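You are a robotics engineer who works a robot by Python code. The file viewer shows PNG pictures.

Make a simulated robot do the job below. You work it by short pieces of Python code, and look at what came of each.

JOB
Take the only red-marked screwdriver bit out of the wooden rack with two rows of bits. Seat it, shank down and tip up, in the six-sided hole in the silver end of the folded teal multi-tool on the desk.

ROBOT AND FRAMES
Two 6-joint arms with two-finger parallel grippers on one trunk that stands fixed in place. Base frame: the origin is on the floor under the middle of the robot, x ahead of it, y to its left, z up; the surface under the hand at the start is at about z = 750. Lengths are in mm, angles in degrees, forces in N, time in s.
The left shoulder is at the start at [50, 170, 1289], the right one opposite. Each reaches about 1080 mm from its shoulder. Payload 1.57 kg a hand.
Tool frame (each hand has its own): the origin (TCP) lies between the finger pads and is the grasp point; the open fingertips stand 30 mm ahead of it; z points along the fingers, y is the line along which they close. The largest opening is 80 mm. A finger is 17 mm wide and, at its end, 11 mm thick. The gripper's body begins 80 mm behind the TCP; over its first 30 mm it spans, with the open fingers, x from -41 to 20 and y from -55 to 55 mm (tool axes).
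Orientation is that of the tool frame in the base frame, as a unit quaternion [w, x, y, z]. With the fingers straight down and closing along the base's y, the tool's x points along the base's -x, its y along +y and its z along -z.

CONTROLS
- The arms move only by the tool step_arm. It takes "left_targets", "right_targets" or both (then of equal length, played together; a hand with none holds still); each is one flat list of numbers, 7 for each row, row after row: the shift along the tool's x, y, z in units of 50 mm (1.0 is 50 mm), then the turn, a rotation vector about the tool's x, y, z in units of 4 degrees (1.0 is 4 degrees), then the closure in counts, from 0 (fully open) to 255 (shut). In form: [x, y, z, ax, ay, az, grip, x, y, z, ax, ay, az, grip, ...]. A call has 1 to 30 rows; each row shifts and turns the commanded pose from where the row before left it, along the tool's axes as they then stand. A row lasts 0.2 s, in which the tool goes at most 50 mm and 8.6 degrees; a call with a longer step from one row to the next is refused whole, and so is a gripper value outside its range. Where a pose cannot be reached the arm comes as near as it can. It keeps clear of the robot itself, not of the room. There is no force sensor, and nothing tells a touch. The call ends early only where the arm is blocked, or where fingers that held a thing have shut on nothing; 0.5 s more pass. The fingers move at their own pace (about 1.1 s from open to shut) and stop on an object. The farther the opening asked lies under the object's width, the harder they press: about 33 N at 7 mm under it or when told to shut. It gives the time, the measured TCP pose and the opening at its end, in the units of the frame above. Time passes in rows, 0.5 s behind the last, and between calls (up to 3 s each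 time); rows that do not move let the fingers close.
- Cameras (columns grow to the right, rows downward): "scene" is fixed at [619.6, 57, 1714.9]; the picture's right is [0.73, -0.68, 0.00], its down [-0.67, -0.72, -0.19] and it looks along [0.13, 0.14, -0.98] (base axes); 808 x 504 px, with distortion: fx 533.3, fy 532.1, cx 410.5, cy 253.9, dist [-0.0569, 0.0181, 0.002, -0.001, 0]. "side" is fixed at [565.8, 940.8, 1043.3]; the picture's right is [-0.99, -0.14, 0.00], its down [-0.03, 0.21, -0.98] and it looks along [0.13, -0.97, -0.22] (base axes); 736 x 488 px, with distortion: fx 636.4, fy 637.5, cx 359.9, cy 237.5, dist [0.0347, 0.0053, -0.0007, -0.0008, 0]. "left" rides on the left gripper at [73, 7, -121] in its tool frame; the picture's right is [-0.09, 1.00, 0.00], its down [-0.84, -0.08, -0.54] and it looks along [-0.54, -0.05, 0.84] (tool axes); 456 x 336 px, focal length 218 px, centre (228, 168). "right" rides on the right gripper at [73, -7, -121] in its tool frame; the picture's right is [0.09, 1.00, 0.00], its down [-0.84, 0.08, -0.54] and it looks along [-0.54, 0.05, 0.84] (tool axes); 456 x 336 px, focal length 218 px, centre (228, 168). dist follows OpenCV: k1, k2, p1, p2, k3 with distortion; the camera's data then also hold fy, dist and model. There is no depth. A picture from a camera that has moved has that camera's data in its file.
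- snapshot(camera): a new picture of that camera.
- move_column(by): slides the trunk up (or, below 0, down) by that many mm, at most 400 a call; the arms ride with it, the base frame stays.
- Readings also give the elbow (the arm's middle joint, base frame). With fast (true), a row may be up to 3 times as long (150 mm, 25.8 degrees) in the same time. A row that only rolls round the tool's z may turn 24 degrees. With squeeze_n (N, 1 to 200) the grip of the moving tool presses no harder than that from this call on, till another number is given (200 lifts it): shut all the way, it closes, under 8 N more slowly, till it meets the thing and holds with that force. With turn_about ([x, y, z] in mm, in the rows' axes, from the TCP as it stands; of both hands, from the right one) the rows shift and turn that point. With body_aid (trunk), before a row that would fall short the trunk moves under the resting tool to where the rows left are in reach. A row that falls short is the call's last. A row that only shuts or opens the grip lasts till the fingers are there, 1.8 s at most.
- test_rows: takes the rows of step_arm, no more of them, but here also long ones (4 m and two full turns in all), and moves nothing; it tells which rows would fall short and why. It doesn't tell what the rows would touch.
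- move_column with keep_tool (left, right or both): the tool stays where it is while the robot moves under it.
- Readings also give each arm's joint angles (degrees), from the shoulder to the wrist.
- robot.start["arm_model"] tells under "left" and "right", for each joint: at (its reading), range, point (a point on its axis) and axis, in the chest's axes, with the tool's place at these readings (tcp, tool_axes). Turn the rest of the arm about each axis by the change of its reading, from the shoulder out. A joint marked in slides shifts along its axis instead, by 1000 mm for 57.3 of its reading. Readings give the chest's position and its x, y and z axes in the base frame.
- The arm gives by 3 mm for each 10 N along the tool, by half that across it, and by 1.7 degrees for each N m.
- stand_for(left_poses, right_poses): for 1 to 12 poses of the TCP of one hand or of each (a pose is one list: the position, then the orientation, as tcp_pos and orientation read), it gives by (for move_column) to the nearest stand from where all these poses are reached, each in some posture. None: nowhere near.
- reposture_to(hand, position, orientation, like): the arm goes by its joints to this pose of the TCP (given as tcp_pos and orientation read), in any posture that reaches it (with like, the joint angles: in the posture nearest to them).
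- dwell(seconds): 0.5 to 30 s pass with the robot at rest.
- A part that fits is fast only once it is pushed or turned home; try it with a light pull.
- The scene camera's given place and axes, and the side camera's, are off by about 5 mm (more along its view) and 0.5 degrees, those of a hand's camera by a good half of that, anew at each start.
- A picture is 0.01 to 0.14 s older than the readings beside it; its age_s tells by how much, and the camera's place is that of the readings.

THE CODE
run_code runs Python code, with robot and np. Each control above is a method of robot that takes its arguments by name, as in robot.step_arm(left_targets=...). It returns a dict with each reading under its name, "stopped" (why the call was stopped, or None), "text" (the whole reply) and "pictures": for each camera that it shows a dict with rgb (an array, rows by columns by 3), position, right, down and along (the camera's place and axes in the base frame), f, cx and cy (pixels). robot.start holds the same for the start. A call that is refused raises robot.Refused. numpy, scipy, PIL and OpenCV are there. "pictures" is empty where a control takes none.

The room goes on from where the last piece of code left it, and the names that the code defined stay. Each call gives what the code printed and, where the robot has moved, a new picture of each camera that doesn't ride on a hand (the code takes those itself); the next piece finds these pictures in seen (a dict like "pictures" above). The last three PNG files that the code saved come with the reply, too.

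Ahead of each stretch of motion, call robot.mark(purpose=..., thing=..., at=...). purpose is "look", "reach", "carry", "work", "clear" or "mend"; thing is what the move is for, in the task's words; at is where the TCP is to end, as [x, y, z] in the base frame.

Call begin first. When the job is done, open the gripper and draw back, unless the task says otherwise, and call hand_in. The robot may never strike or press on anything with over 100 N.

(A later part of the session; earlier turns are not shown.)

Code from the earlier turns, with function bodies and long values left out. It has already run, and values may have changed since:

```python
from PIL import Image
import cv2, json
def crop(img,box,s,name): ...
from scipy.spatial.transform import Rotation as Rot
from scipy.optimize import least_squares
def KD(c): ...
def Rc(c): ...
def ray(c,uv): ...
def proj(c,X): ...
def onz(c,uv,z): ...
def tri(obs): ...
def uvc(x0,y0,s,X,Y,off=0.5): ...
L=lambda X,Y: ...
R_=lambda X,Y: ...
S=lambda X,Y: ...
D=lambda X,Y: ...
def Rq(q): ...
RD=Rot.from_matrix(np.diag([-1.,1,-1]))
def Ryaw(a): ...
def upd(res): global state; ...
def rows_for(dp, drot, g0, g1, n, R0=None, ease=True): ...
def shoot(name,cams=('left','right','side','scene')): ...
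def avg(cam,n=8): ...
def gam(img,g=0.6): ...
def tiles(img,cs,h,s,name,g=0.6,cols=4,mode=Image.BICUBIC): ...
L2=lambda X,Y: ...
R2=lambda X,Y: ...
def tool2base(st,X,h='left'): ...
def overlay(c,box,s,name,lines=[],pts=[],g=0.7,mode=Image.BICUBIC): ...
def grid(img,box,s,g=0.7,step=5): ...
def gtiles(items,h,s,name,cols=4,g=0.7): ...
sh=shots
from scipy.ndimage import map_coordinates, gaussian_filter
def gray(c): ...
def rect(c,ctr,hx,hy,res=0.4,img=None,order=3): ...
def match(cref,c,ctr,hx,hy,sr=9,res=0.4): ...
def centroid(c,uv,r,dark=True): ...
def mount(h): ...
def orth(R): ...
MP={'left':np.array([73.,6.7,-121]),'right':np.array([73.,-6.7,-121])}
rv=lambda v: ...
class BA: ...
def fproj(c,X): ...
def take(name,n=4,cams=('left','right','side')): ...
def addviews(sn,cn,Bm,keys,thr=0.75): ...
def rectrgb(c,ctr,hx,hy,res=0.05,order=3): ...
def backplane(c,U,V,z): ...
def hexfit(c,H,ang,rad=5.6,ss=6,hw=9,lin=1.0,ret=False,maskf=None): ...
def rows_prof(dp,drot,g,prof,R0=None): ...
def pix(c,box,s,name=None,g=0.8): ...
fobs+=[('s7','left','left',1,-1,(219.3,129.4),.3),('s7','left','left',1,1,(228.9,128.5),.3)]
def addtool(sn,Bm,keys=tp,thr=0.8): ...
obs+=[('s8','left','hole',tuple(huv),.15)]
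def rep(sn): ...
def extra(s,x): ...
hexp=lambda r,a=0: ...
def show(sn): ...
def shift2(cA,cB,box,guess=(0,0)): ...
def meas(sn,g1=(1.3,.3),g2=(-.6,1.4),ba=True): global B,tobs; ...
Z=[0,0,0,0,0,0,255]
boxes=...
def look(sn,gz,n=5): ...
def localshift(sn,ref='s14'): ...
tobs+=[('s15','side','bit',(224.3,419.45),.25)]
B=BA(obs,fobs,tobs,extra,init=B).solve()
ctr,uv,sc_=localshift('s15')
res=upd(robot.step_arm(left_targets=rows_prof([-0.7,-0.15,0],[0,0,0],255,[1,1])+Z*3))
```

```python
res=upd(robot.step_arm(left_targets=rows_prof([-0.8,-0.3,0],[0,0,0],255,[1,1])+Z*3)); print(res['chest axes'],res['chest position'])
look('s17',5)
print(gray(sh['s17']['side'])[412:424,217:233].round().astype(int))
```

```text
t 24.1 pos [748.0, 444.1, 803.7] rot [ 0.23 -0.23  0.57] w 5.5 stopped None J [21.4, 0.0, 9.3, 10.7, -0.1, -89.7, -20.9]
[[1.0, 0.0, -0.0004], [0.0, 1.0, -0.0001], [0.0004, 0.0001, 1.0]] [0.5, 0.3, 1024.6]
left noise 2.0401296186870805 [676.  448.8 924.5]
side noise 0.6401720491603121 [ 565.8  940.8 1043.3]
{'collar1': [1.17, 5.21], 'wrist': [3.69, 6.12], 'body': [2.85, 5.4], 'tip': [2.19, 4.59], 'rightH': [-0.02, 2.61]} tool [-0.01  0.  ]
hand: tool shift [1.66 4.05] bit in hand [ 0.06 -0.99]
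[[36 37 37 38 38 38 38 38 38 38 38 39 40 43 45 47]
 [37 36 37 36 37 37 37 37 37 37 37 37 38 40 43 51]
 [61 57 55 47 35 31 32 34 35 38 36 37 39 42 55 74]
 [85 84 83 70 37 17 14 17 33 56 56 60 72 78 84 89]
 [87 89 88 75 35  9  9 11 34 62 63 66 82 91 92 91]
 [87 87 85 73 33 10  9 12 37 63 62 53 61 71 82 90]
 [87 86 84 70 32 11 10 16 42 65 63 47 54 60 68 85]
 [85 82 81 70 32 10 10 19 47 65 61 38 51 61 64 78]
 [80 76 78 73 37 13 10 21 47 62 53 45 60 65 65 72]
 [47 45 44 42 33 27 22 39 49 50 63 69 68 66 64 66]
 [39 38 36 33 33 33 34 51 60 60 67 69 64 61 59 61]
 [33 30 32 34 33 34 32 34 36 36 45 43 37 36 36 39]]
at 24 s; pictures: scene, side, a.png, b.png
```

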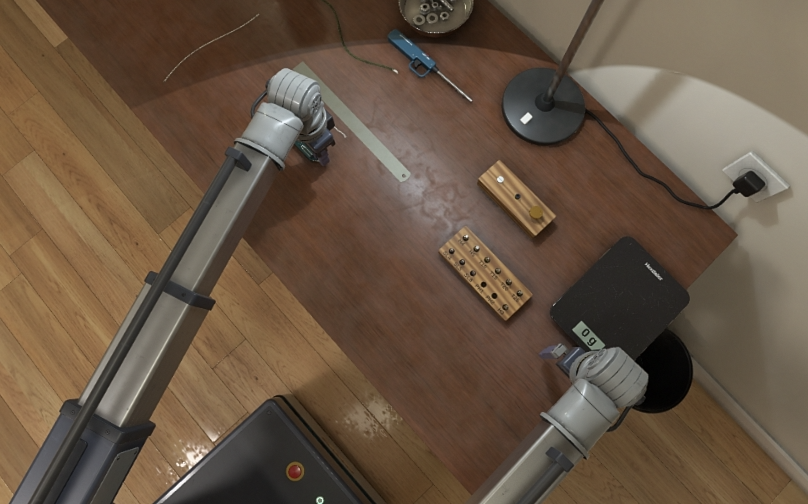

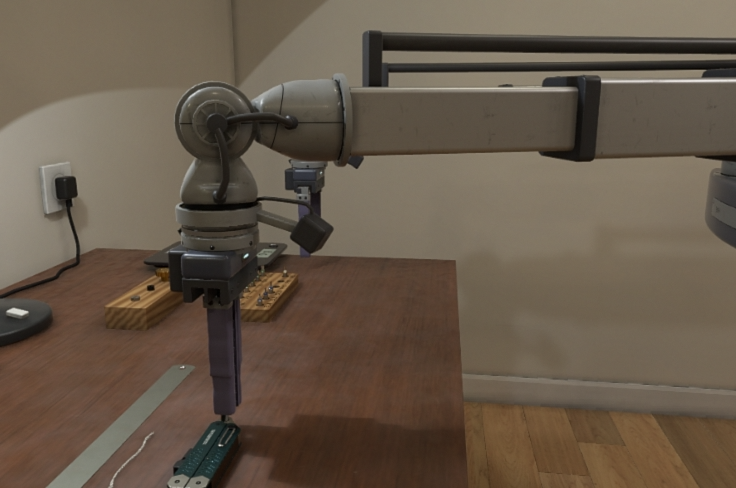

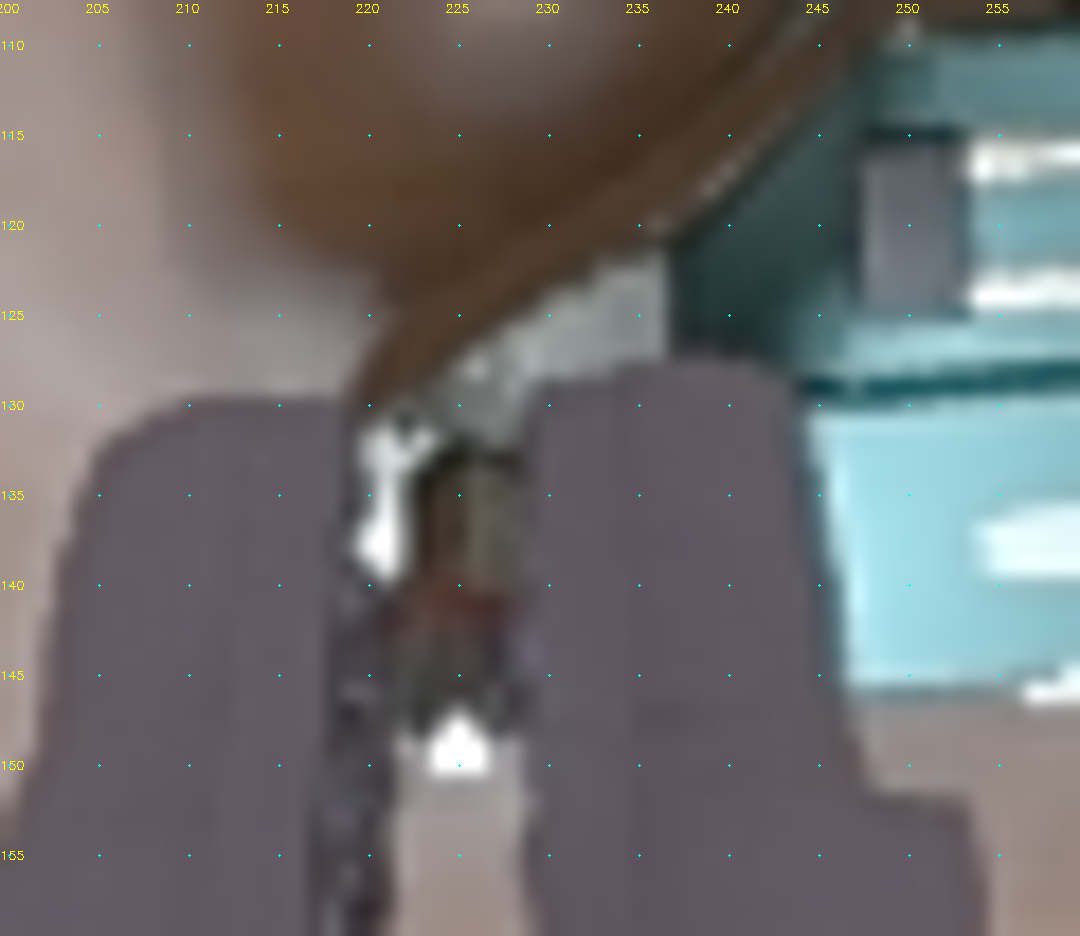

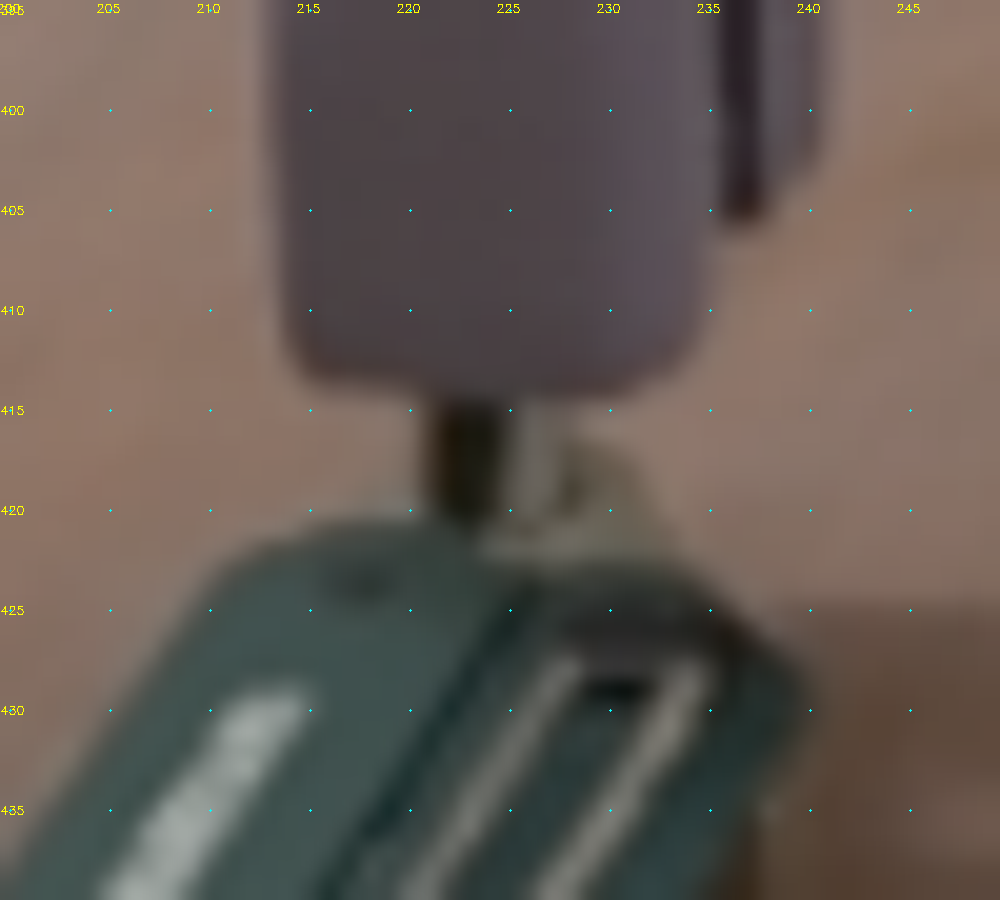

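```python
cs_=B.cam('s14','side')
pts={'collar1':[415,330,1030],'wrist':[745,475,1030],'body':[752,490,900],'tip':[752,455,795],'rightH':[799,-95,900]}
J={k:np.array([(proj(cs_,np.array(v)+dv)-proj(cs_,v))[0] for dv in np.eye(3)]).T for k,v in pts.items()}
for k in J: print(k,proj(cs_,pts[k]),J[k].round(3).tolist())
bx=dict(boxes); bx['tip']=(204,365,244,402); bx['shoulder']=(690,150,705,260)
for a,b_,gz in [('s14','s15',4.3),('s14','s17',4.6)]:
    print(a,b_,{k:(shift2(sh[a]['side'],sh[b_]['side'],bx[k],(0,-gz*J[k][1,2]))[1]/-J[k][1,2]).round(2) for k in pts})
for sn in sh:
    print(sn,sh[sn]['state']['chest axes'][2],sh[sn]['state']['trunk travel left (down, up)'])
# fit without the side camera's pick of the hole in u
obs2=[o if not(o[1]=='side' and o[2]=='hole') else (o[0],o[1],o[2],o[3],np.array([5,.2])) for o in obs]
B2=BA(obs2,fobs,tobs,extra,init=B); o=least_squares(B2.res,B2.x,loss='soft_l1',f_scale=1.5,max_nfev=15); B2.x=o.x
print('side hole predicted',proj(B2.cam('s7','side'),B2.get('p_hole')),proj(B.cam('s7','side'),B.get('p_hole')))
p,R=B2.pose('s15'); print(B2.get('p_hole')-(p+R@B2.get('t_bit')))
Image.fromarray(np.vstack([np.hstack([pix(sh[s]['side'],(214,410,236,427),20) for s in r]) for r in [['s3','s8','s14'],['s15','s16','s17']]])).save('a.png')
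Image.fromarray(np.vstack([np.hstack([pix(sh[s]['left'],(214,124,236,154),17) for s in r]) for r in [['s8','s13','s14'],['s15','s16','s17']]])).save('b.png')
```

```text
collar1 [[613.81 112.33]] [[-1.161, 0.282, 0.107], [-0.001, 0.031, -1.131]]
wrist [[206.14 115.35]] [[-1.279, -0.485, -0.072], [-0.015, 0.042, -1.356]]
body [[199.06 286.17]] [[-1.238, -0.485, -0.066], [-0.052, 0.376, -1.234]]
tip [[220.36 390.69]] [[-1.115, -0.399, -0.048], [-0.068, 0.523, -1.07]]
rightH [[303.1  183.19]] [[-0.584, -0.13, -0.01], [-0.013, 0.081, -0.594]]
s14 s15 {'collar1': np.float64(4.33), 'wrist': np.float64(4.11), 'body': np.float64(3.89), 'tip': np.float64(3.79), 'rightH': np.float64(4.28)}
s14 s17 {'collar1': np.float64(4.61), 'wrist': np.float64(4.51), 'body': np.float64(4.37), 'tip': np.float64(4.29), 'rightH': np.float64(4.57)}
s0 [0.0009, 0.0, 1.0] [-794.0, 176.0]
s1 [0.0009, -0.0003, 1.0] [-794.0, 176.0]
s2 [0.0009, -0.0001, 1.0] [-569.0, 401.0]
s3 [0.001, -0.0001, 1.0] [-569.0, 401.0]
s4 [0.0009, -0.0001, 1.0] [-527.0, 443.0]
s5 [0.0009, -0.0002, 1.0] [-527.0, 443.0]
s6 [0.0011, -0.0001, 1.0] [-567.0, 403.0]
s7 [0.0009, 0.0004, 1.0] [-567.0, 403.0]
s8 [0.0009, 0.0004, 1.0] [-567.0, 403.0]
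s9 [0.0008, 0.0004, 1.0] [-534.0, 436.0]
s10 [0.0009, 0.0004, 1.0] [-534.0, 436.0]
s11 [0.0009, 0.0004, 1.0] [-534.0, 436.0]
s12 [0.0009, 0.0004, 1.0] [-534.0, 436.0]
s13 [0.0009, 0.0004, 1.0] [-534.0, 436.0]
s13b [0.0009, 0.0004, 1.0] [-534.0, 436.0]
s14 [0.0009, 0.0004, 1.0] [-534.0, 436.0]
s15 [0.0002, 0.0001, 1.0] [-529.0, 441.0]
s16 [0.0002, -0.0001, 1.0] [-529.0, 441.0]
s17 [0.0004, 0.0001, 1.0] [-529.0, 441.0]
side hole predicted [[224.45 419.47]] [[224.65 419.39]]
[-0.06  0.06 -0.01]
at 24 s; pictures: a.png, b.png
```

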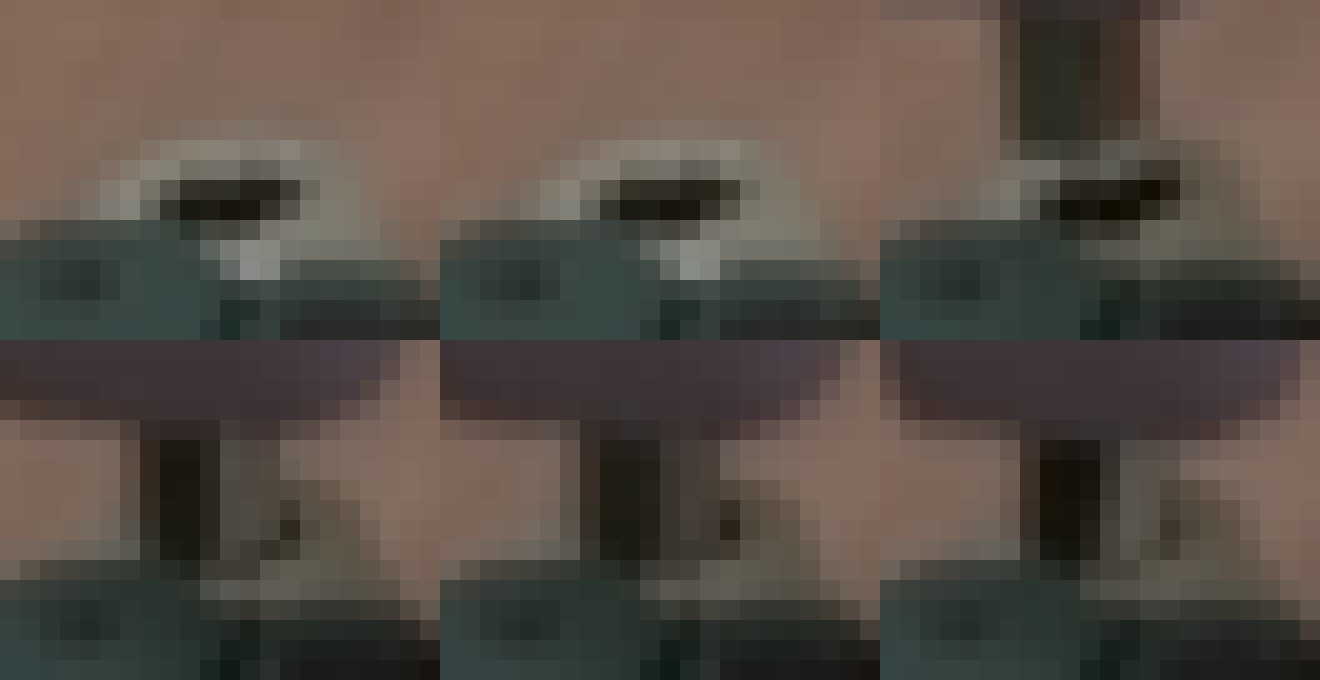

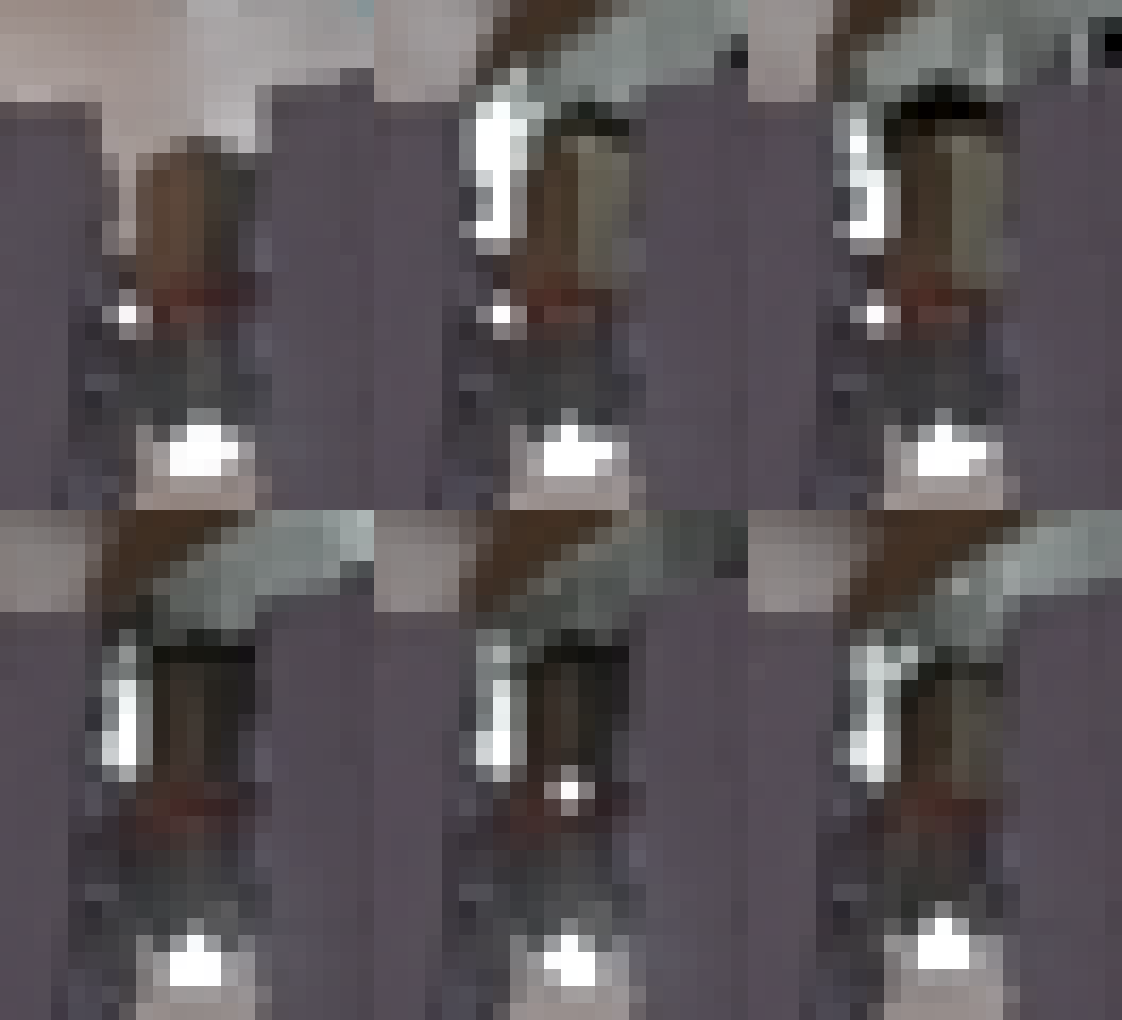

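```python
robot.mark(purpose='mend',thing='red-marked screwdriver bit caught on the rim of the hole',at=[750.3,443.6,804])
res=upd(robot.move_column(by=0.6)); print(res['chest axes'],res['chest position'],res['trunk travel left (down, up)'])
res=upd(robot.dwell(seconds=0.5)); print(res['chest axes'],res['chest position'])
look('s18',4)
print(gray(sh['s18']['side'])[412:424,217:233].round().astype(int))
def cmp(sns):
    Image.fromarray(np.vstack([np.hstack([pix(sh[s]['side'],(213,409,237,427),17) for s in sns]),np.hstack([pix(sh[s]['left'],(213,124,237,154),17) for s in sns])])).save('c.png')
cmp(['s16','s17','s18'])
```

```text
t 24.6 pos [747.9, 444.1, 803.7] rot [ 0.23 -0.23  0.57] w 5.5 stopped None J [21.4, 0.0, 9.3, 10.7, -0.1, -89.7, -20.9]
[[1.0, 0.0, -0.0004], [0.0, 1.0, -0.0001], [0.0004, 0.0001, 1.0]] [0.5, 0.3, 1024.6] [-530.0, 440.0]
t 25.1 pos [747.9, 444.1, 803.7] rot [ 0.23 -0.23  0.57] w 5.5 stopped None J [21.4, 0.0, 9.3, 10.7, -0.1, -89.8, -20.9]
[[1.0, 0.0, -0.0004], [0.0, 1.0, -0.0001], [0.0004, 0.0001, 1.0]] [0.5, 0.3, 1024.6]
left noise 3.335865158106494 [676.  448.8 924.5]
side noise 0.640456580724253 [ 565.8  940.8 1043.3]
{'collar1': [1.17, 5.21], 'wrist': [3.67, 6.12], 'body': [2.91, 5.41], 'tip': [2.32, 4.64], 'rightH': [-0.01, 2.6]} tool [-0.01  0.02]
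hand: tool shift [1.76 4.18] bit in hand [ 0.06 -0.99]
[[36 37 37 38 37 37 38 38 38 38 38 39 40 42 44 44]
 [37 37 35 36 36 36 37 37 37 37 37 37 38 39 41 44]
 [61 58 52 48 37 31 32 34 35 36 35 35 38 41 54 69]
 [86 85 82 75 48 23 16 20 33 53 52 55 70 77 84 89]
 [88 89 87 80 51 21 12 14 33 59 58 62 82 90 91 91]
 [88 88 85 78 48 20 14 15 33 60 59 50 61 71 82 91]
 [88 87 85 77 43 17 15 16 35 60 59 43 50 59 66 84]
 [86 84 85 79 43 16 14 18 39 61 58 36 45 60 63 77]
 [82 78 80 79 45 19 15 24 47 62 55 50 59 64 63 71]
 [48 45 43 42 34 28 24 39 55 58 62 66 66 64 64 65]
 [39 37 37 35 33 33 33 47 55 56 63 64 62 60 59 59]
 [33 30 33 36 34 34 33 31 35 38 46 41 38 36 36 39]]
at 25 s; pictures: scene, side, a.png, b.png, c.png
```

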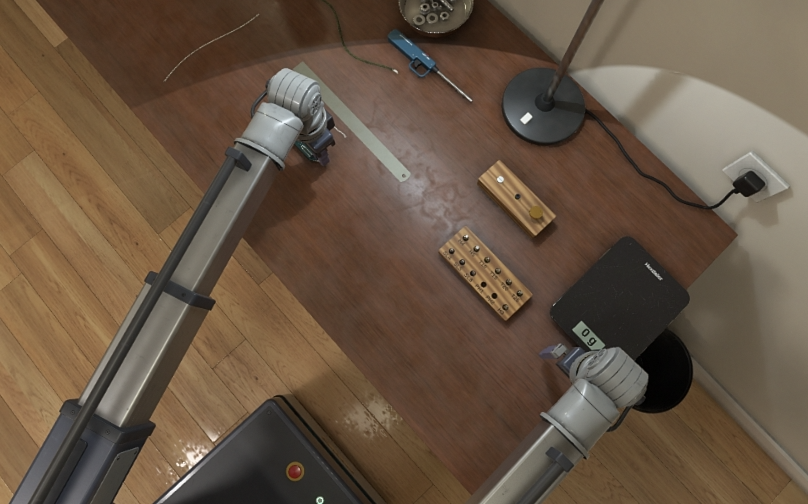

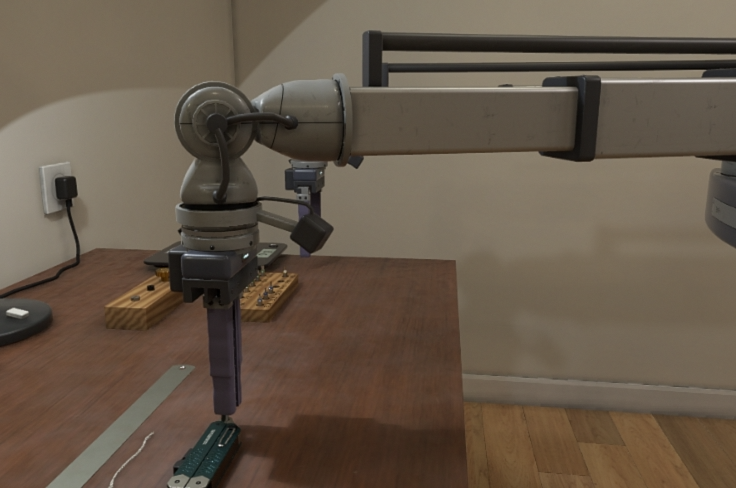

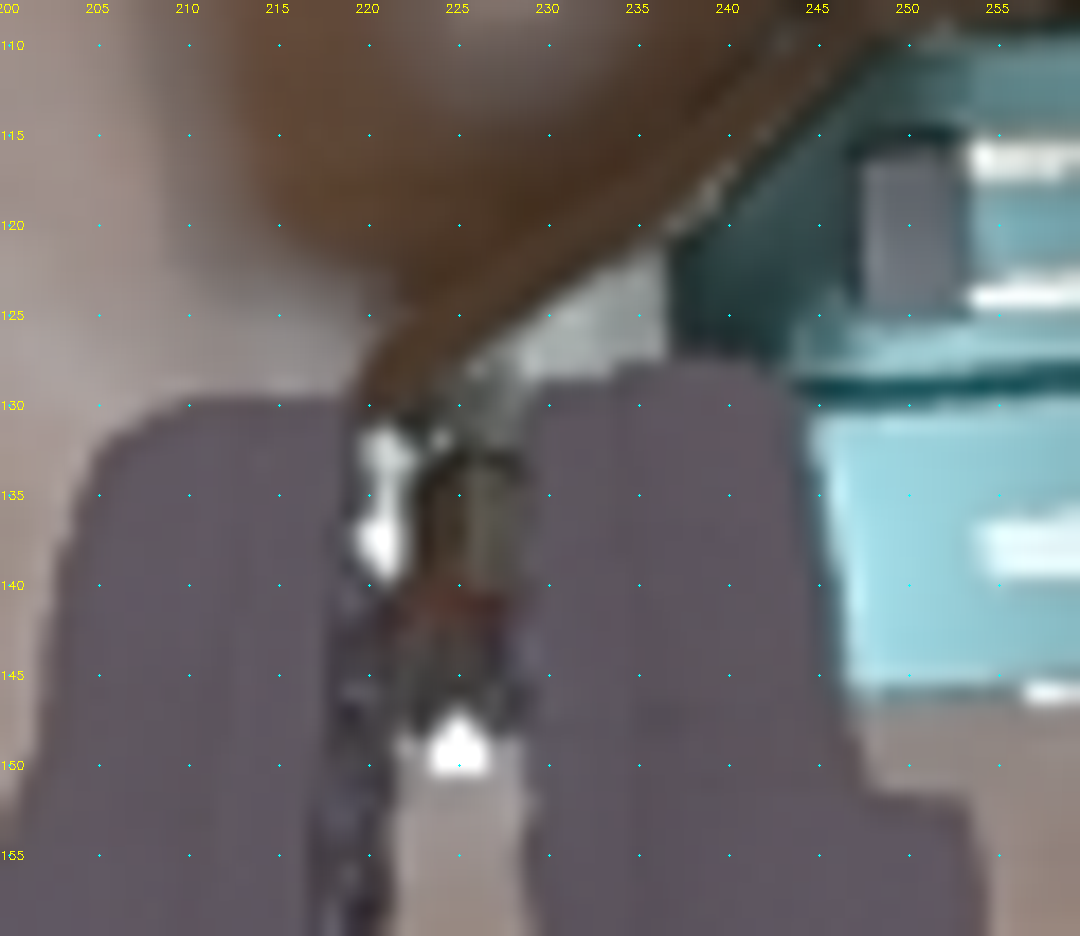

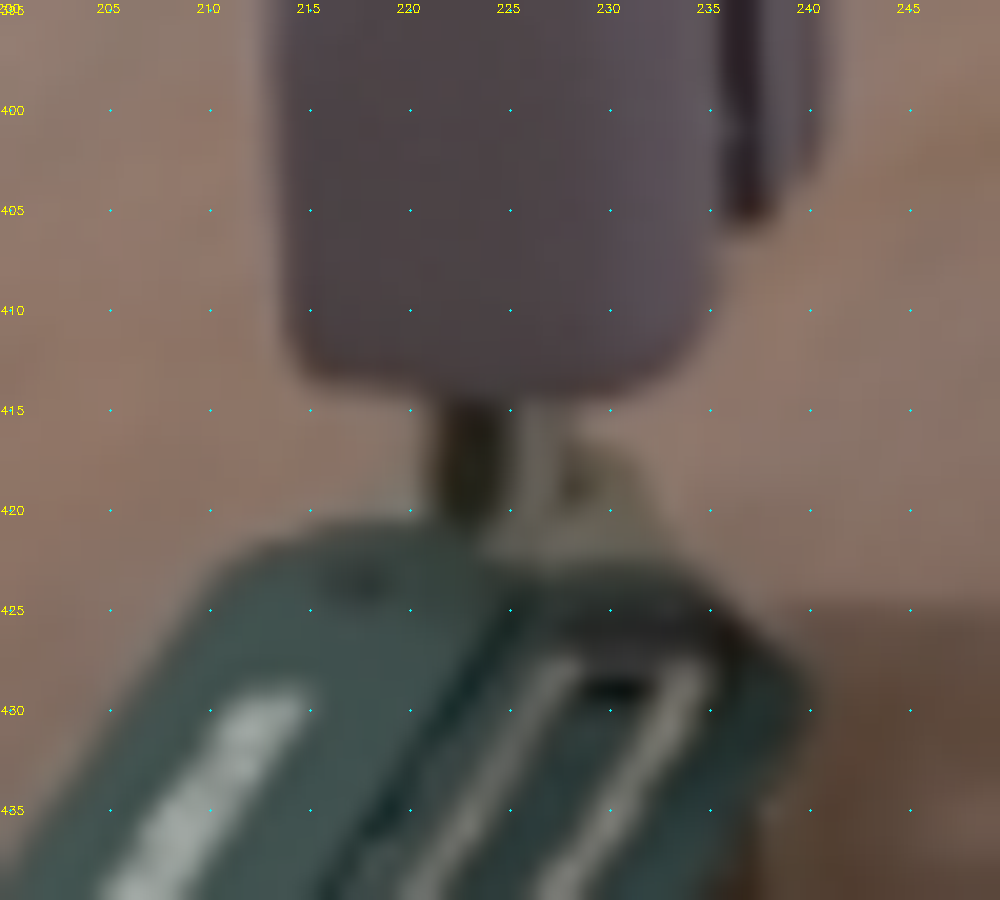

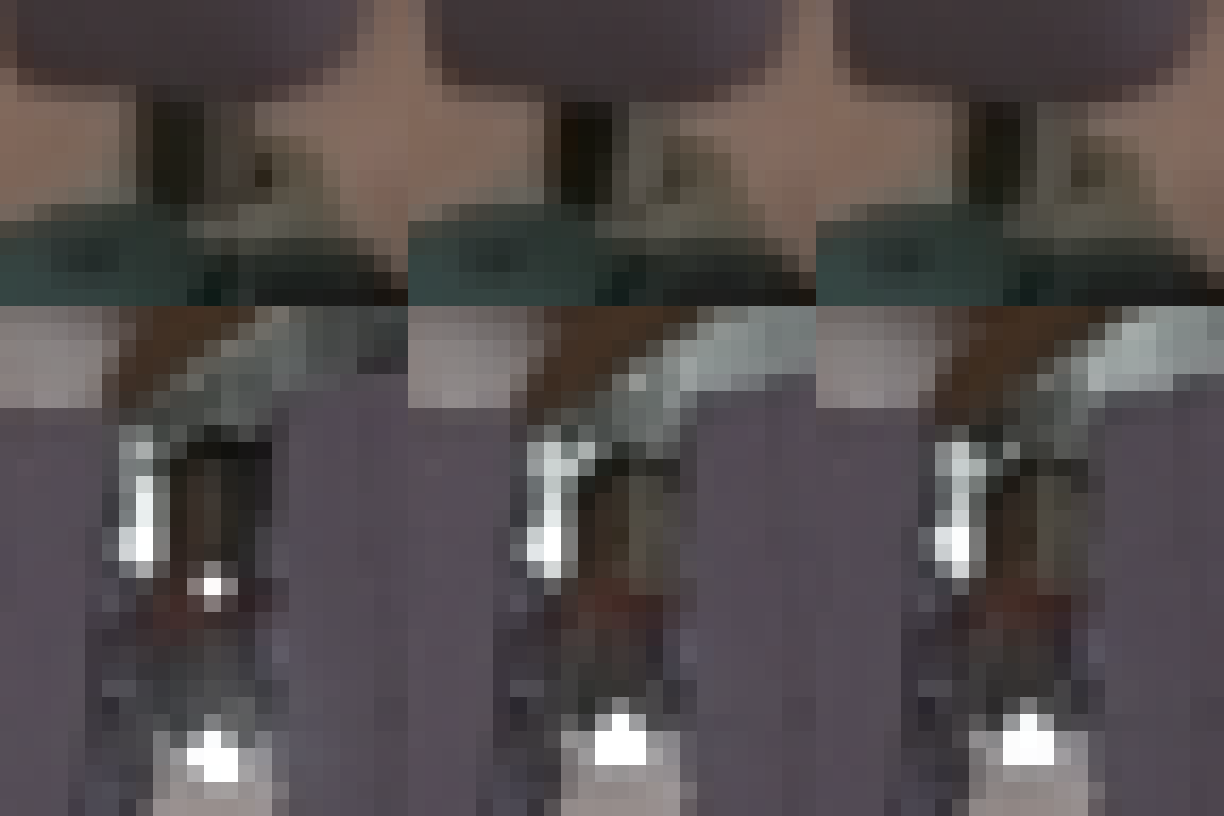

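```python
res=upd(robot.move_column(by=0.7)); print(res['chest axes'],res['chest position'],res['trunk travel left (down, up)'])
look('s19',4)
print(gray(sh['s19']['side'])[412:424,217:233].round().astype(int))
cmp(['s17','s18','s19'])
```

```text
t 25.6 pos [748.6, 444.3, 802.5] rot [0.11 0.   0.46] w 5.5 stopped None J [21.4, 0.0, 9.3, 10.7, -0.1, -89.9, -20.9]
[[1.0, 0.0, -0.001], [0.0, 1.0, -0.0005], [0.001, 0.0005, 1.0]] [0.5, 0.4, 1024.4] [-530.0, 440.0]
left noise 2.990561515429067 [676.6 449.6 925.3]
side noise 0.6400816519579453 [ 565.8  940.8 1043.3]
{'collar1': [1.05, 4.59], 'wrist': [3.64, 5.62], 'body': [3.18, 5.07], 'tip': [2.95, 4.36], 'rightH': [-0.02, 2.29]} tool [-0.01  0.02]
hand: tool shift [1.16 4.91] bit in hand [ 0.04 -0.99]
[[36 36 36 37 38 38 38 38 37 37 38 38 39 42 44 43]
 [39 37 38 38 38 37 36 37 37 37 37 37 37 38 40 44]
 [68 63 62 63 56 34 27 29 30 36 38 36 38 42 51 67]
 [87 86 87 88 75 33 13 13 16 35 49 50 63 82 86 89]
 [87 89 88 88 75 31  8  7 13 37 53 54 67 92 93 92]
 [88 88 85 86 75 31  7  7 14 39 52 52 53 68 82 91]
 [87 86 86 86 75 30  7  6 16 40 52 54 58 61 67 84]
 [86 85 90 94 75 27  5  6 18 43 54 61 74 65 64 78]
 [81 83 89 96 73 29  7 12 23 47 60 69 72 66 66 71]
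 [49 48 48 48 43 36 28 42 46 53 64 71 69 66 66 68]
 [41 39 38 37 36 35 36 51 65 78 77 69 65 62 61 63]
 [33 30 35 41 37 36 34 35 54 85 75 48 39 36 38 42]]
at 26 s; pictures: scene, side, a.png, b.png, c.png
```

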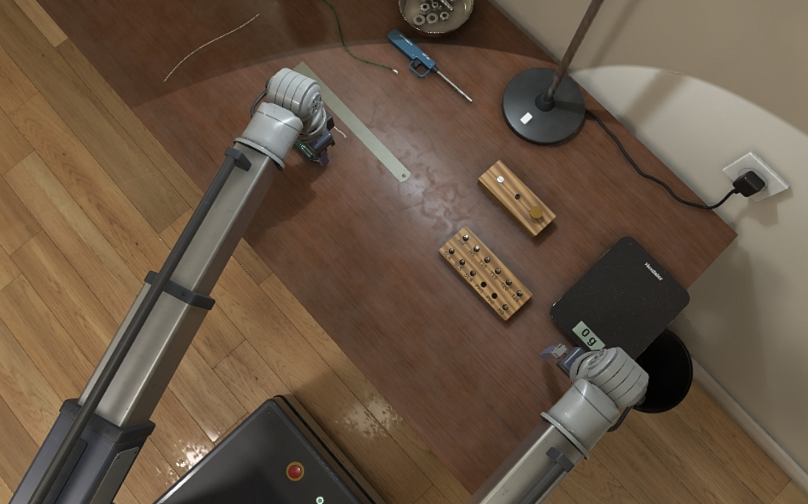

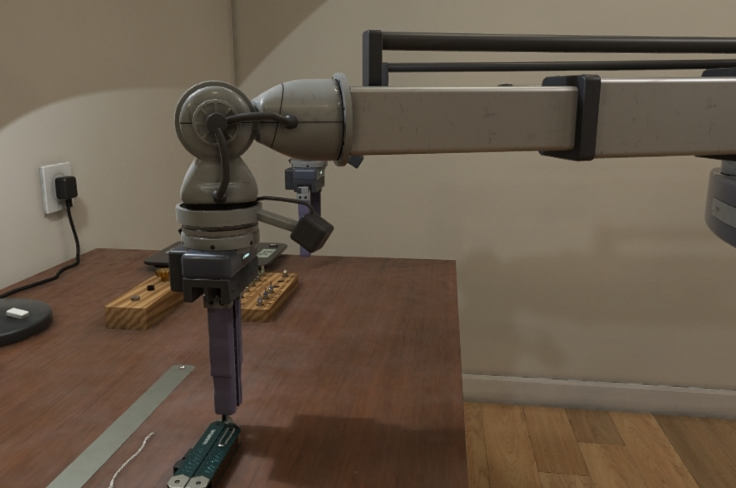

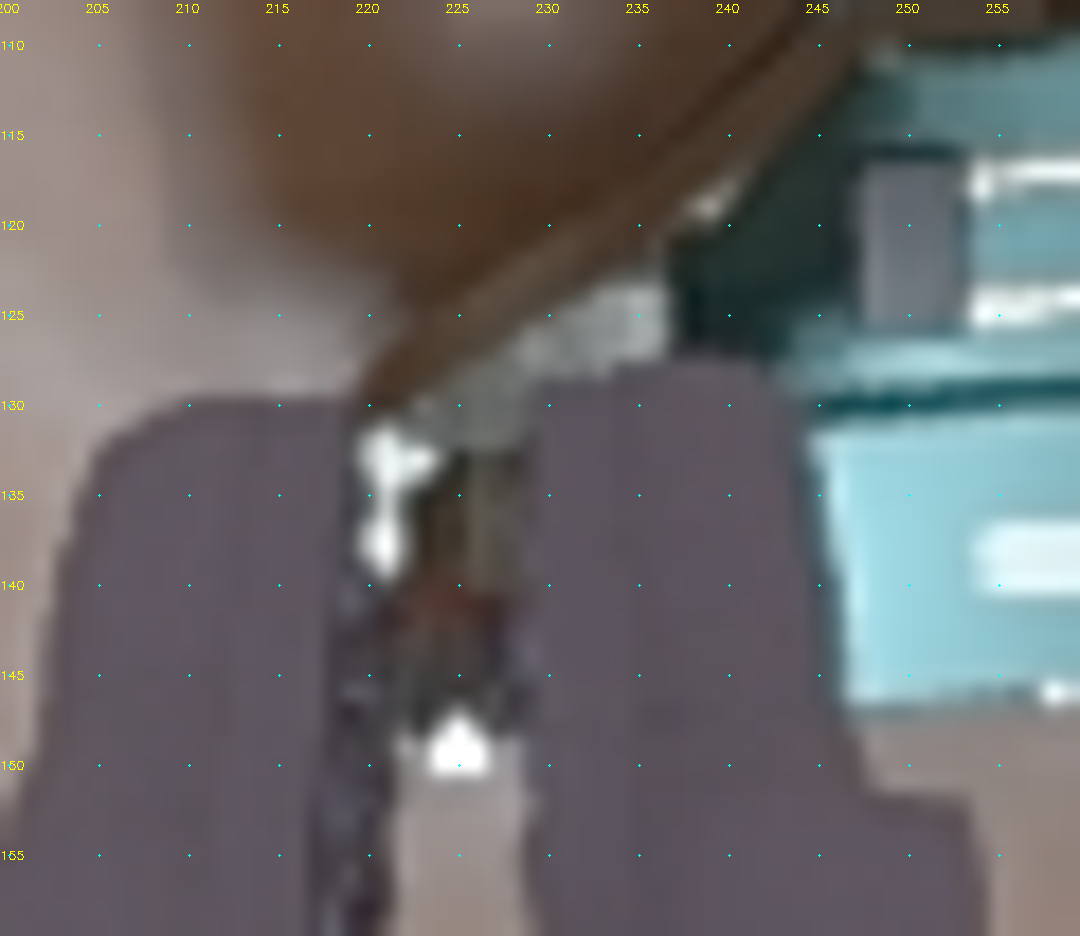

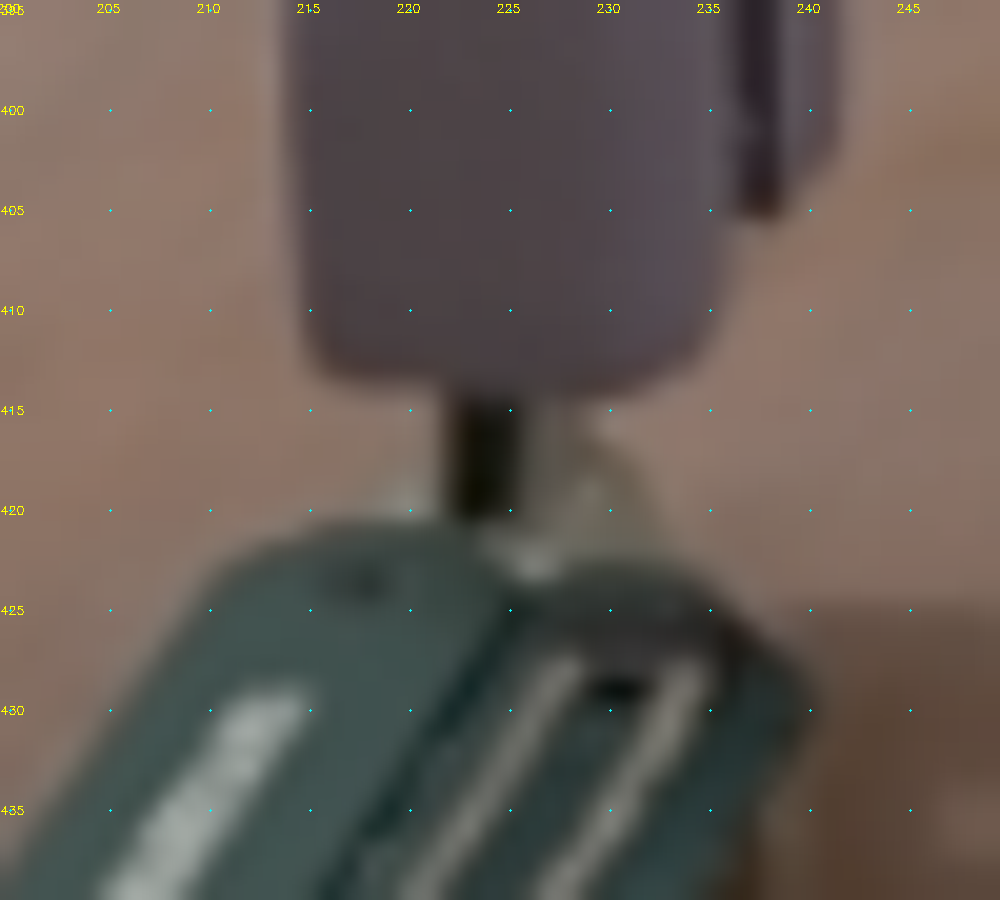

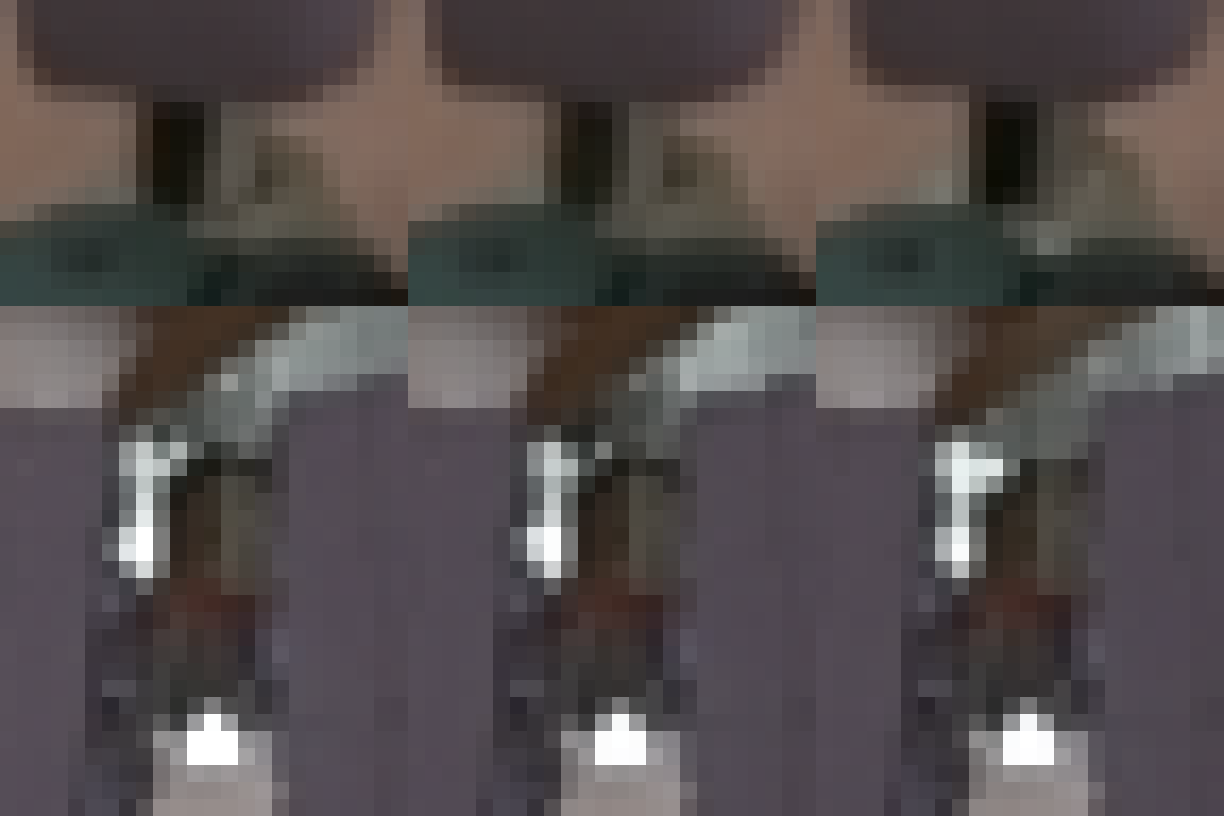

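```python
from scipy.ndimage import binary_dilation
def hp(c):
    if 'hp' not in c:
        g=np.log(gray(c)+15); c['hp']=gaussian_filter(g,0.9)-gaussian_filter(g,3.5)
    return c['hp']
from scipy.ndimage import spline_filter
def handmask():
    m=np.ones((336,456),np.uint8); cv2.fillPoly(m,[np.array([[196,120],[252,120],[290,240],[375,240],[456,330],[456,336],[0,336],[0,330],[60,255],[150,250]])],0); m[:6]=0; m[:,:6]=0; m[:,-6:]=0; return m>0
HM=handmask()
def align(ref,sn,onlytool=False,verbose=True):
    c0=B.cam(ref,'left'); U,V=np.meshgrid(np.arange(456),np.arange(336)); Hh=B.get('p_hole')
    zt=B.get('p_scr')[2]; zd=B.get('p_rul')[2]-0.7
    Xt,Yt=backplane(c0,U,V,zt); mt=(abs(Xt-(Hh[0]-5.5))<14)&(Yt>Hh[1]+22)&(Yt<Hh[1]+104)&HM
    Xd,Yd=backplane(c0,U,V,zd); md=HM&(Xd<865)&(Yd>250)&(Yd<680)&~((abs(Xt-(Hh[0]-8))<32)&(Yt>Hh[1]-25)&(Yt<Hh[1]+125))&~((V<135)&(abs(U-228)<55+0.45*(135-V)))
    if onlytool: md&=False
    X=np.r_[np.c_[Xt[mt],Yt[mt],np.full(mt.sum(),zt)],np.c_[Xd[md],Yd[md],np.full(md.sum(),zd)]]; T=np.r_[hp(sh[ref]['left'])[mt],hp(sh[ref]['left'])[md]]
    I=spline_filter(hp(sh[sn]['left'])); p0,R0=B.pose(ref); st=sh[sn]['state']; Rr=Rq(st['left_orientation']).as_matrix()
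    def pose(q): return p0+q[:3],rv(q[3:6])@Rr
    def f(q):
        c=B.cam(sn,'left',pose=pose(q)); dd=X-c['position']; z=dd@c['along']; u=c['f']*(dd@c['right'])/z+c['cx']; v=c['fy']*(dd@c['down'])/z+c['cy']
        return np.r_[(map_coordinates(I,[v,u],order=3,prefilter=False,mode='nearest')-T)/0.03,q[3:6]/.1]
    best=None
    for z0 in [0,-1,1]:
        q0=np.r_[np.array(st['left_tcp_pos'])*.5+.5*(sh[sn]['left']['position']-Rr@MP['left'])-p0+[0,0,z0],0,0,0]+1e-3
        r=least_squares(f,q0,loss='soft_l1')
        if best is None or r.cost<best.cost: best=r
    p,R=pose(best.x); c=B.cam(sn,'left',pose=(p,R))
    if verbose: print(sn,'tcp',p,'rot',(Rot.from_matrix(R)*RD.inv()).as_rotvec(degrees=True),'hole in tool',R.T@(Hh-p),'uv',fproj(c,Hh),round(best.cost/len(T),3))
    return p,R
for sn in ['s10','s11','s13','s14','s15','s16','s17','s18','s19']: align('s9',sn)
print(gray(sh['s19']['left'])[128:142,217:232].round().astype(int))
```

```text
s10 tcp [751.51 443.59 807.82] rot [ 0.22 -0.13  0.49] hole in tool [-1.81  0.1  46.03] uv [225.78 132.59] 0.054
s11 tcp [749.89 444.   807.81] rot [ 0.24 -0.1   0.51] hole in tool [-3.45 -0.35 46.03] uv [225.41 134.5 ] 0.043
s13 tcp [750.42 443.   807.85] rot [ 0.23 -0.09  0.49] hole in tool [-2.93  0.67 46.07] uv [226.61 133.79] 0.067
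s14 tcp [751.78 444.07 807.83] rot [ 0.24 -0.11  0.5 ] hole in tool [-1.55 -0.39 46.04] uv [225.13 132.34] 0.072
s15 tcp [751.28 443.44 803.75] rot [ 0.3  -0.19  0.5 ] hole in tool [-2.01  0.21 41.97] uv [225.87 134.91] 0.049
s16 tcp [751.02 443.67 803.6 ] rot [ 0.18 -0.27  0.48] hole in tool [-2.2   0.06 41.82] uv [225.71 135.23] 0.073
s17 tcp [750.11 443.63 803.31] rot [ 0.24 -0.29  0.48] hole in tool [-3.1   0.06 41.54] uv [225.81 136.43] 0.058
s18 tcp [749.99 443.63 803.35] rot [ 0.23 -0.26  0.49] hole in tool [-3.25  0.05 41.57] uv [225.82 136.58] 0.053
s19 tcp [749.44 443.73 803.67] rot [ 0.23 -0.11  0.51] hole in tool [-3.9  -0.06 41.89] uv [225.76 137.17] 0.065
[[113 111 103  55  33  32  35  38  52  65  72  77  94  87  90]
 [111 106  76  38  32  32  41  50  63  71  72  80  68  54  55]
 [ 58  60  47  32  29  40  76  64  60  71  69  69  58  53  54]
 [ 55  56  42  50  85  65  69  68  62  72  72  71  58  56  56]
 [ 57  56  53 130 204 122  99  68  64  74  73  61  46  56  56]
 [ 57  55  60 156 234 217 220  87  24  44  41  31  42  57  57]
 [ 57  56  44 108 231 181 116  36  23  46  42  35  43  57  56]
 [ 57  56  42  71 175  82  28  22  29  51  43  46  49  57  56]
 [ 57  55  37  80 176  63  20  29  33  53  53  50  48  56  57]
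 [ 57  52  49 148 232  88  23  28  28  54  49  52  51  56  56]
 [ 56  51  55 159 250  98  25  29  32  53  46  48  56  56  55]
 [ 57  51  43  81 171  65  28  32  39  52  45  46  58  57  56]
 [ 57  52  55  43  60  34  32  33  34  46  43  45  49  56  56]
 [ 57  49  61  44  31  35  37  34  31  28  26  38  48  57  56]]
at 26 s; pictures: none, as the robot has not moved
```

```python
robot.mark(purpose='work',thing='red-marked screwdriver bit into the six-sided hole',at=[750.8,443.6,795])
def col(by):
    res=upd(robot.move_column(by=by)); a=res['chest axes'][2]; print('   chest',a,res['trunk travel left (down, up)']); return a[0]
a=col(-1.0)
if a>=0.0007: a=col(-1.0)
look('s20',5.5); align('s9','s20')
print(gray(sh['s20']['side'])[412:424,217:233].round().astype(int))
cmp(['s18','s19','s20'])
```

```text
t 26.1 pos [748.7, 444.5, 802.5] rot [0.23 0.   0.46] w 5.5 stopped None J [21.4, 0.0, 9.3, 10.7, -0.2, -89.9, -20.9]
   chest [0.0006, 0.0003, 1.0] [-529.0, 441.0]
left noise 4.764467871069937 [676.9 449.8 925.3]
side noise 0.640135937421154 [ 565.8  940.8 1043.3]
{'collar1': [1.06, 4.83], 'wrist': [3.11, 5.69], 'body': [2.79, 5.17], 'tip': [2.71, 4.54], 'rightH': [0.08, 2.4]} tool [-0.03  0.03]
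hand: tool shift [0.9  4.92] bit in hand [ 0.04 -0.97]
s20 tcp [749.54 443.94 803.61] rot [ 0.24 -0.05  0.52] hole in tool [-3.84 -0.27 41.82] uv [225.48 137.16] 0.059
[[36 37 37 37 38 38 38 37 38 38 38 39 39 41 43 43]
 [36 37 36 37 36 37 37 37 37 37 37 37 37 38 40 45]
 [62 61 58 55 45 34 32 32 33 35 35 35 39 42 51 69]
 [86 86 84 82 65 28 13 13 17 34 44 49 68 80 85 89]
 [88 89 88 84 64 24  5  6 14 39 57 54 78 92 92 92]
 [87 88 86 83 63 23  5  5 13 38 49 48 59 70 81 92]
 [87 87 86 83 64 23  5  5  9 32 47 48 66 59 67 85]
 [87 84 87 89 68 24  4  4  9 33 46 53 84 64 63 78]
 [81 81 85 90 72 27  5  7 13 36 52 65 74 66 66 72]
 [49 47 47 47 43 29 19 33 41 56 70 76 70 67 67 69]
 [40 39 38 36 35 35 36 53 66 74 76 73 68 63 62 63]
 [33 30 34 38 36 35 34 36 48 67 63 47 41 39 39 41]]
at 26 s; pictures: scene, side, a.png, b.png, c.png
```

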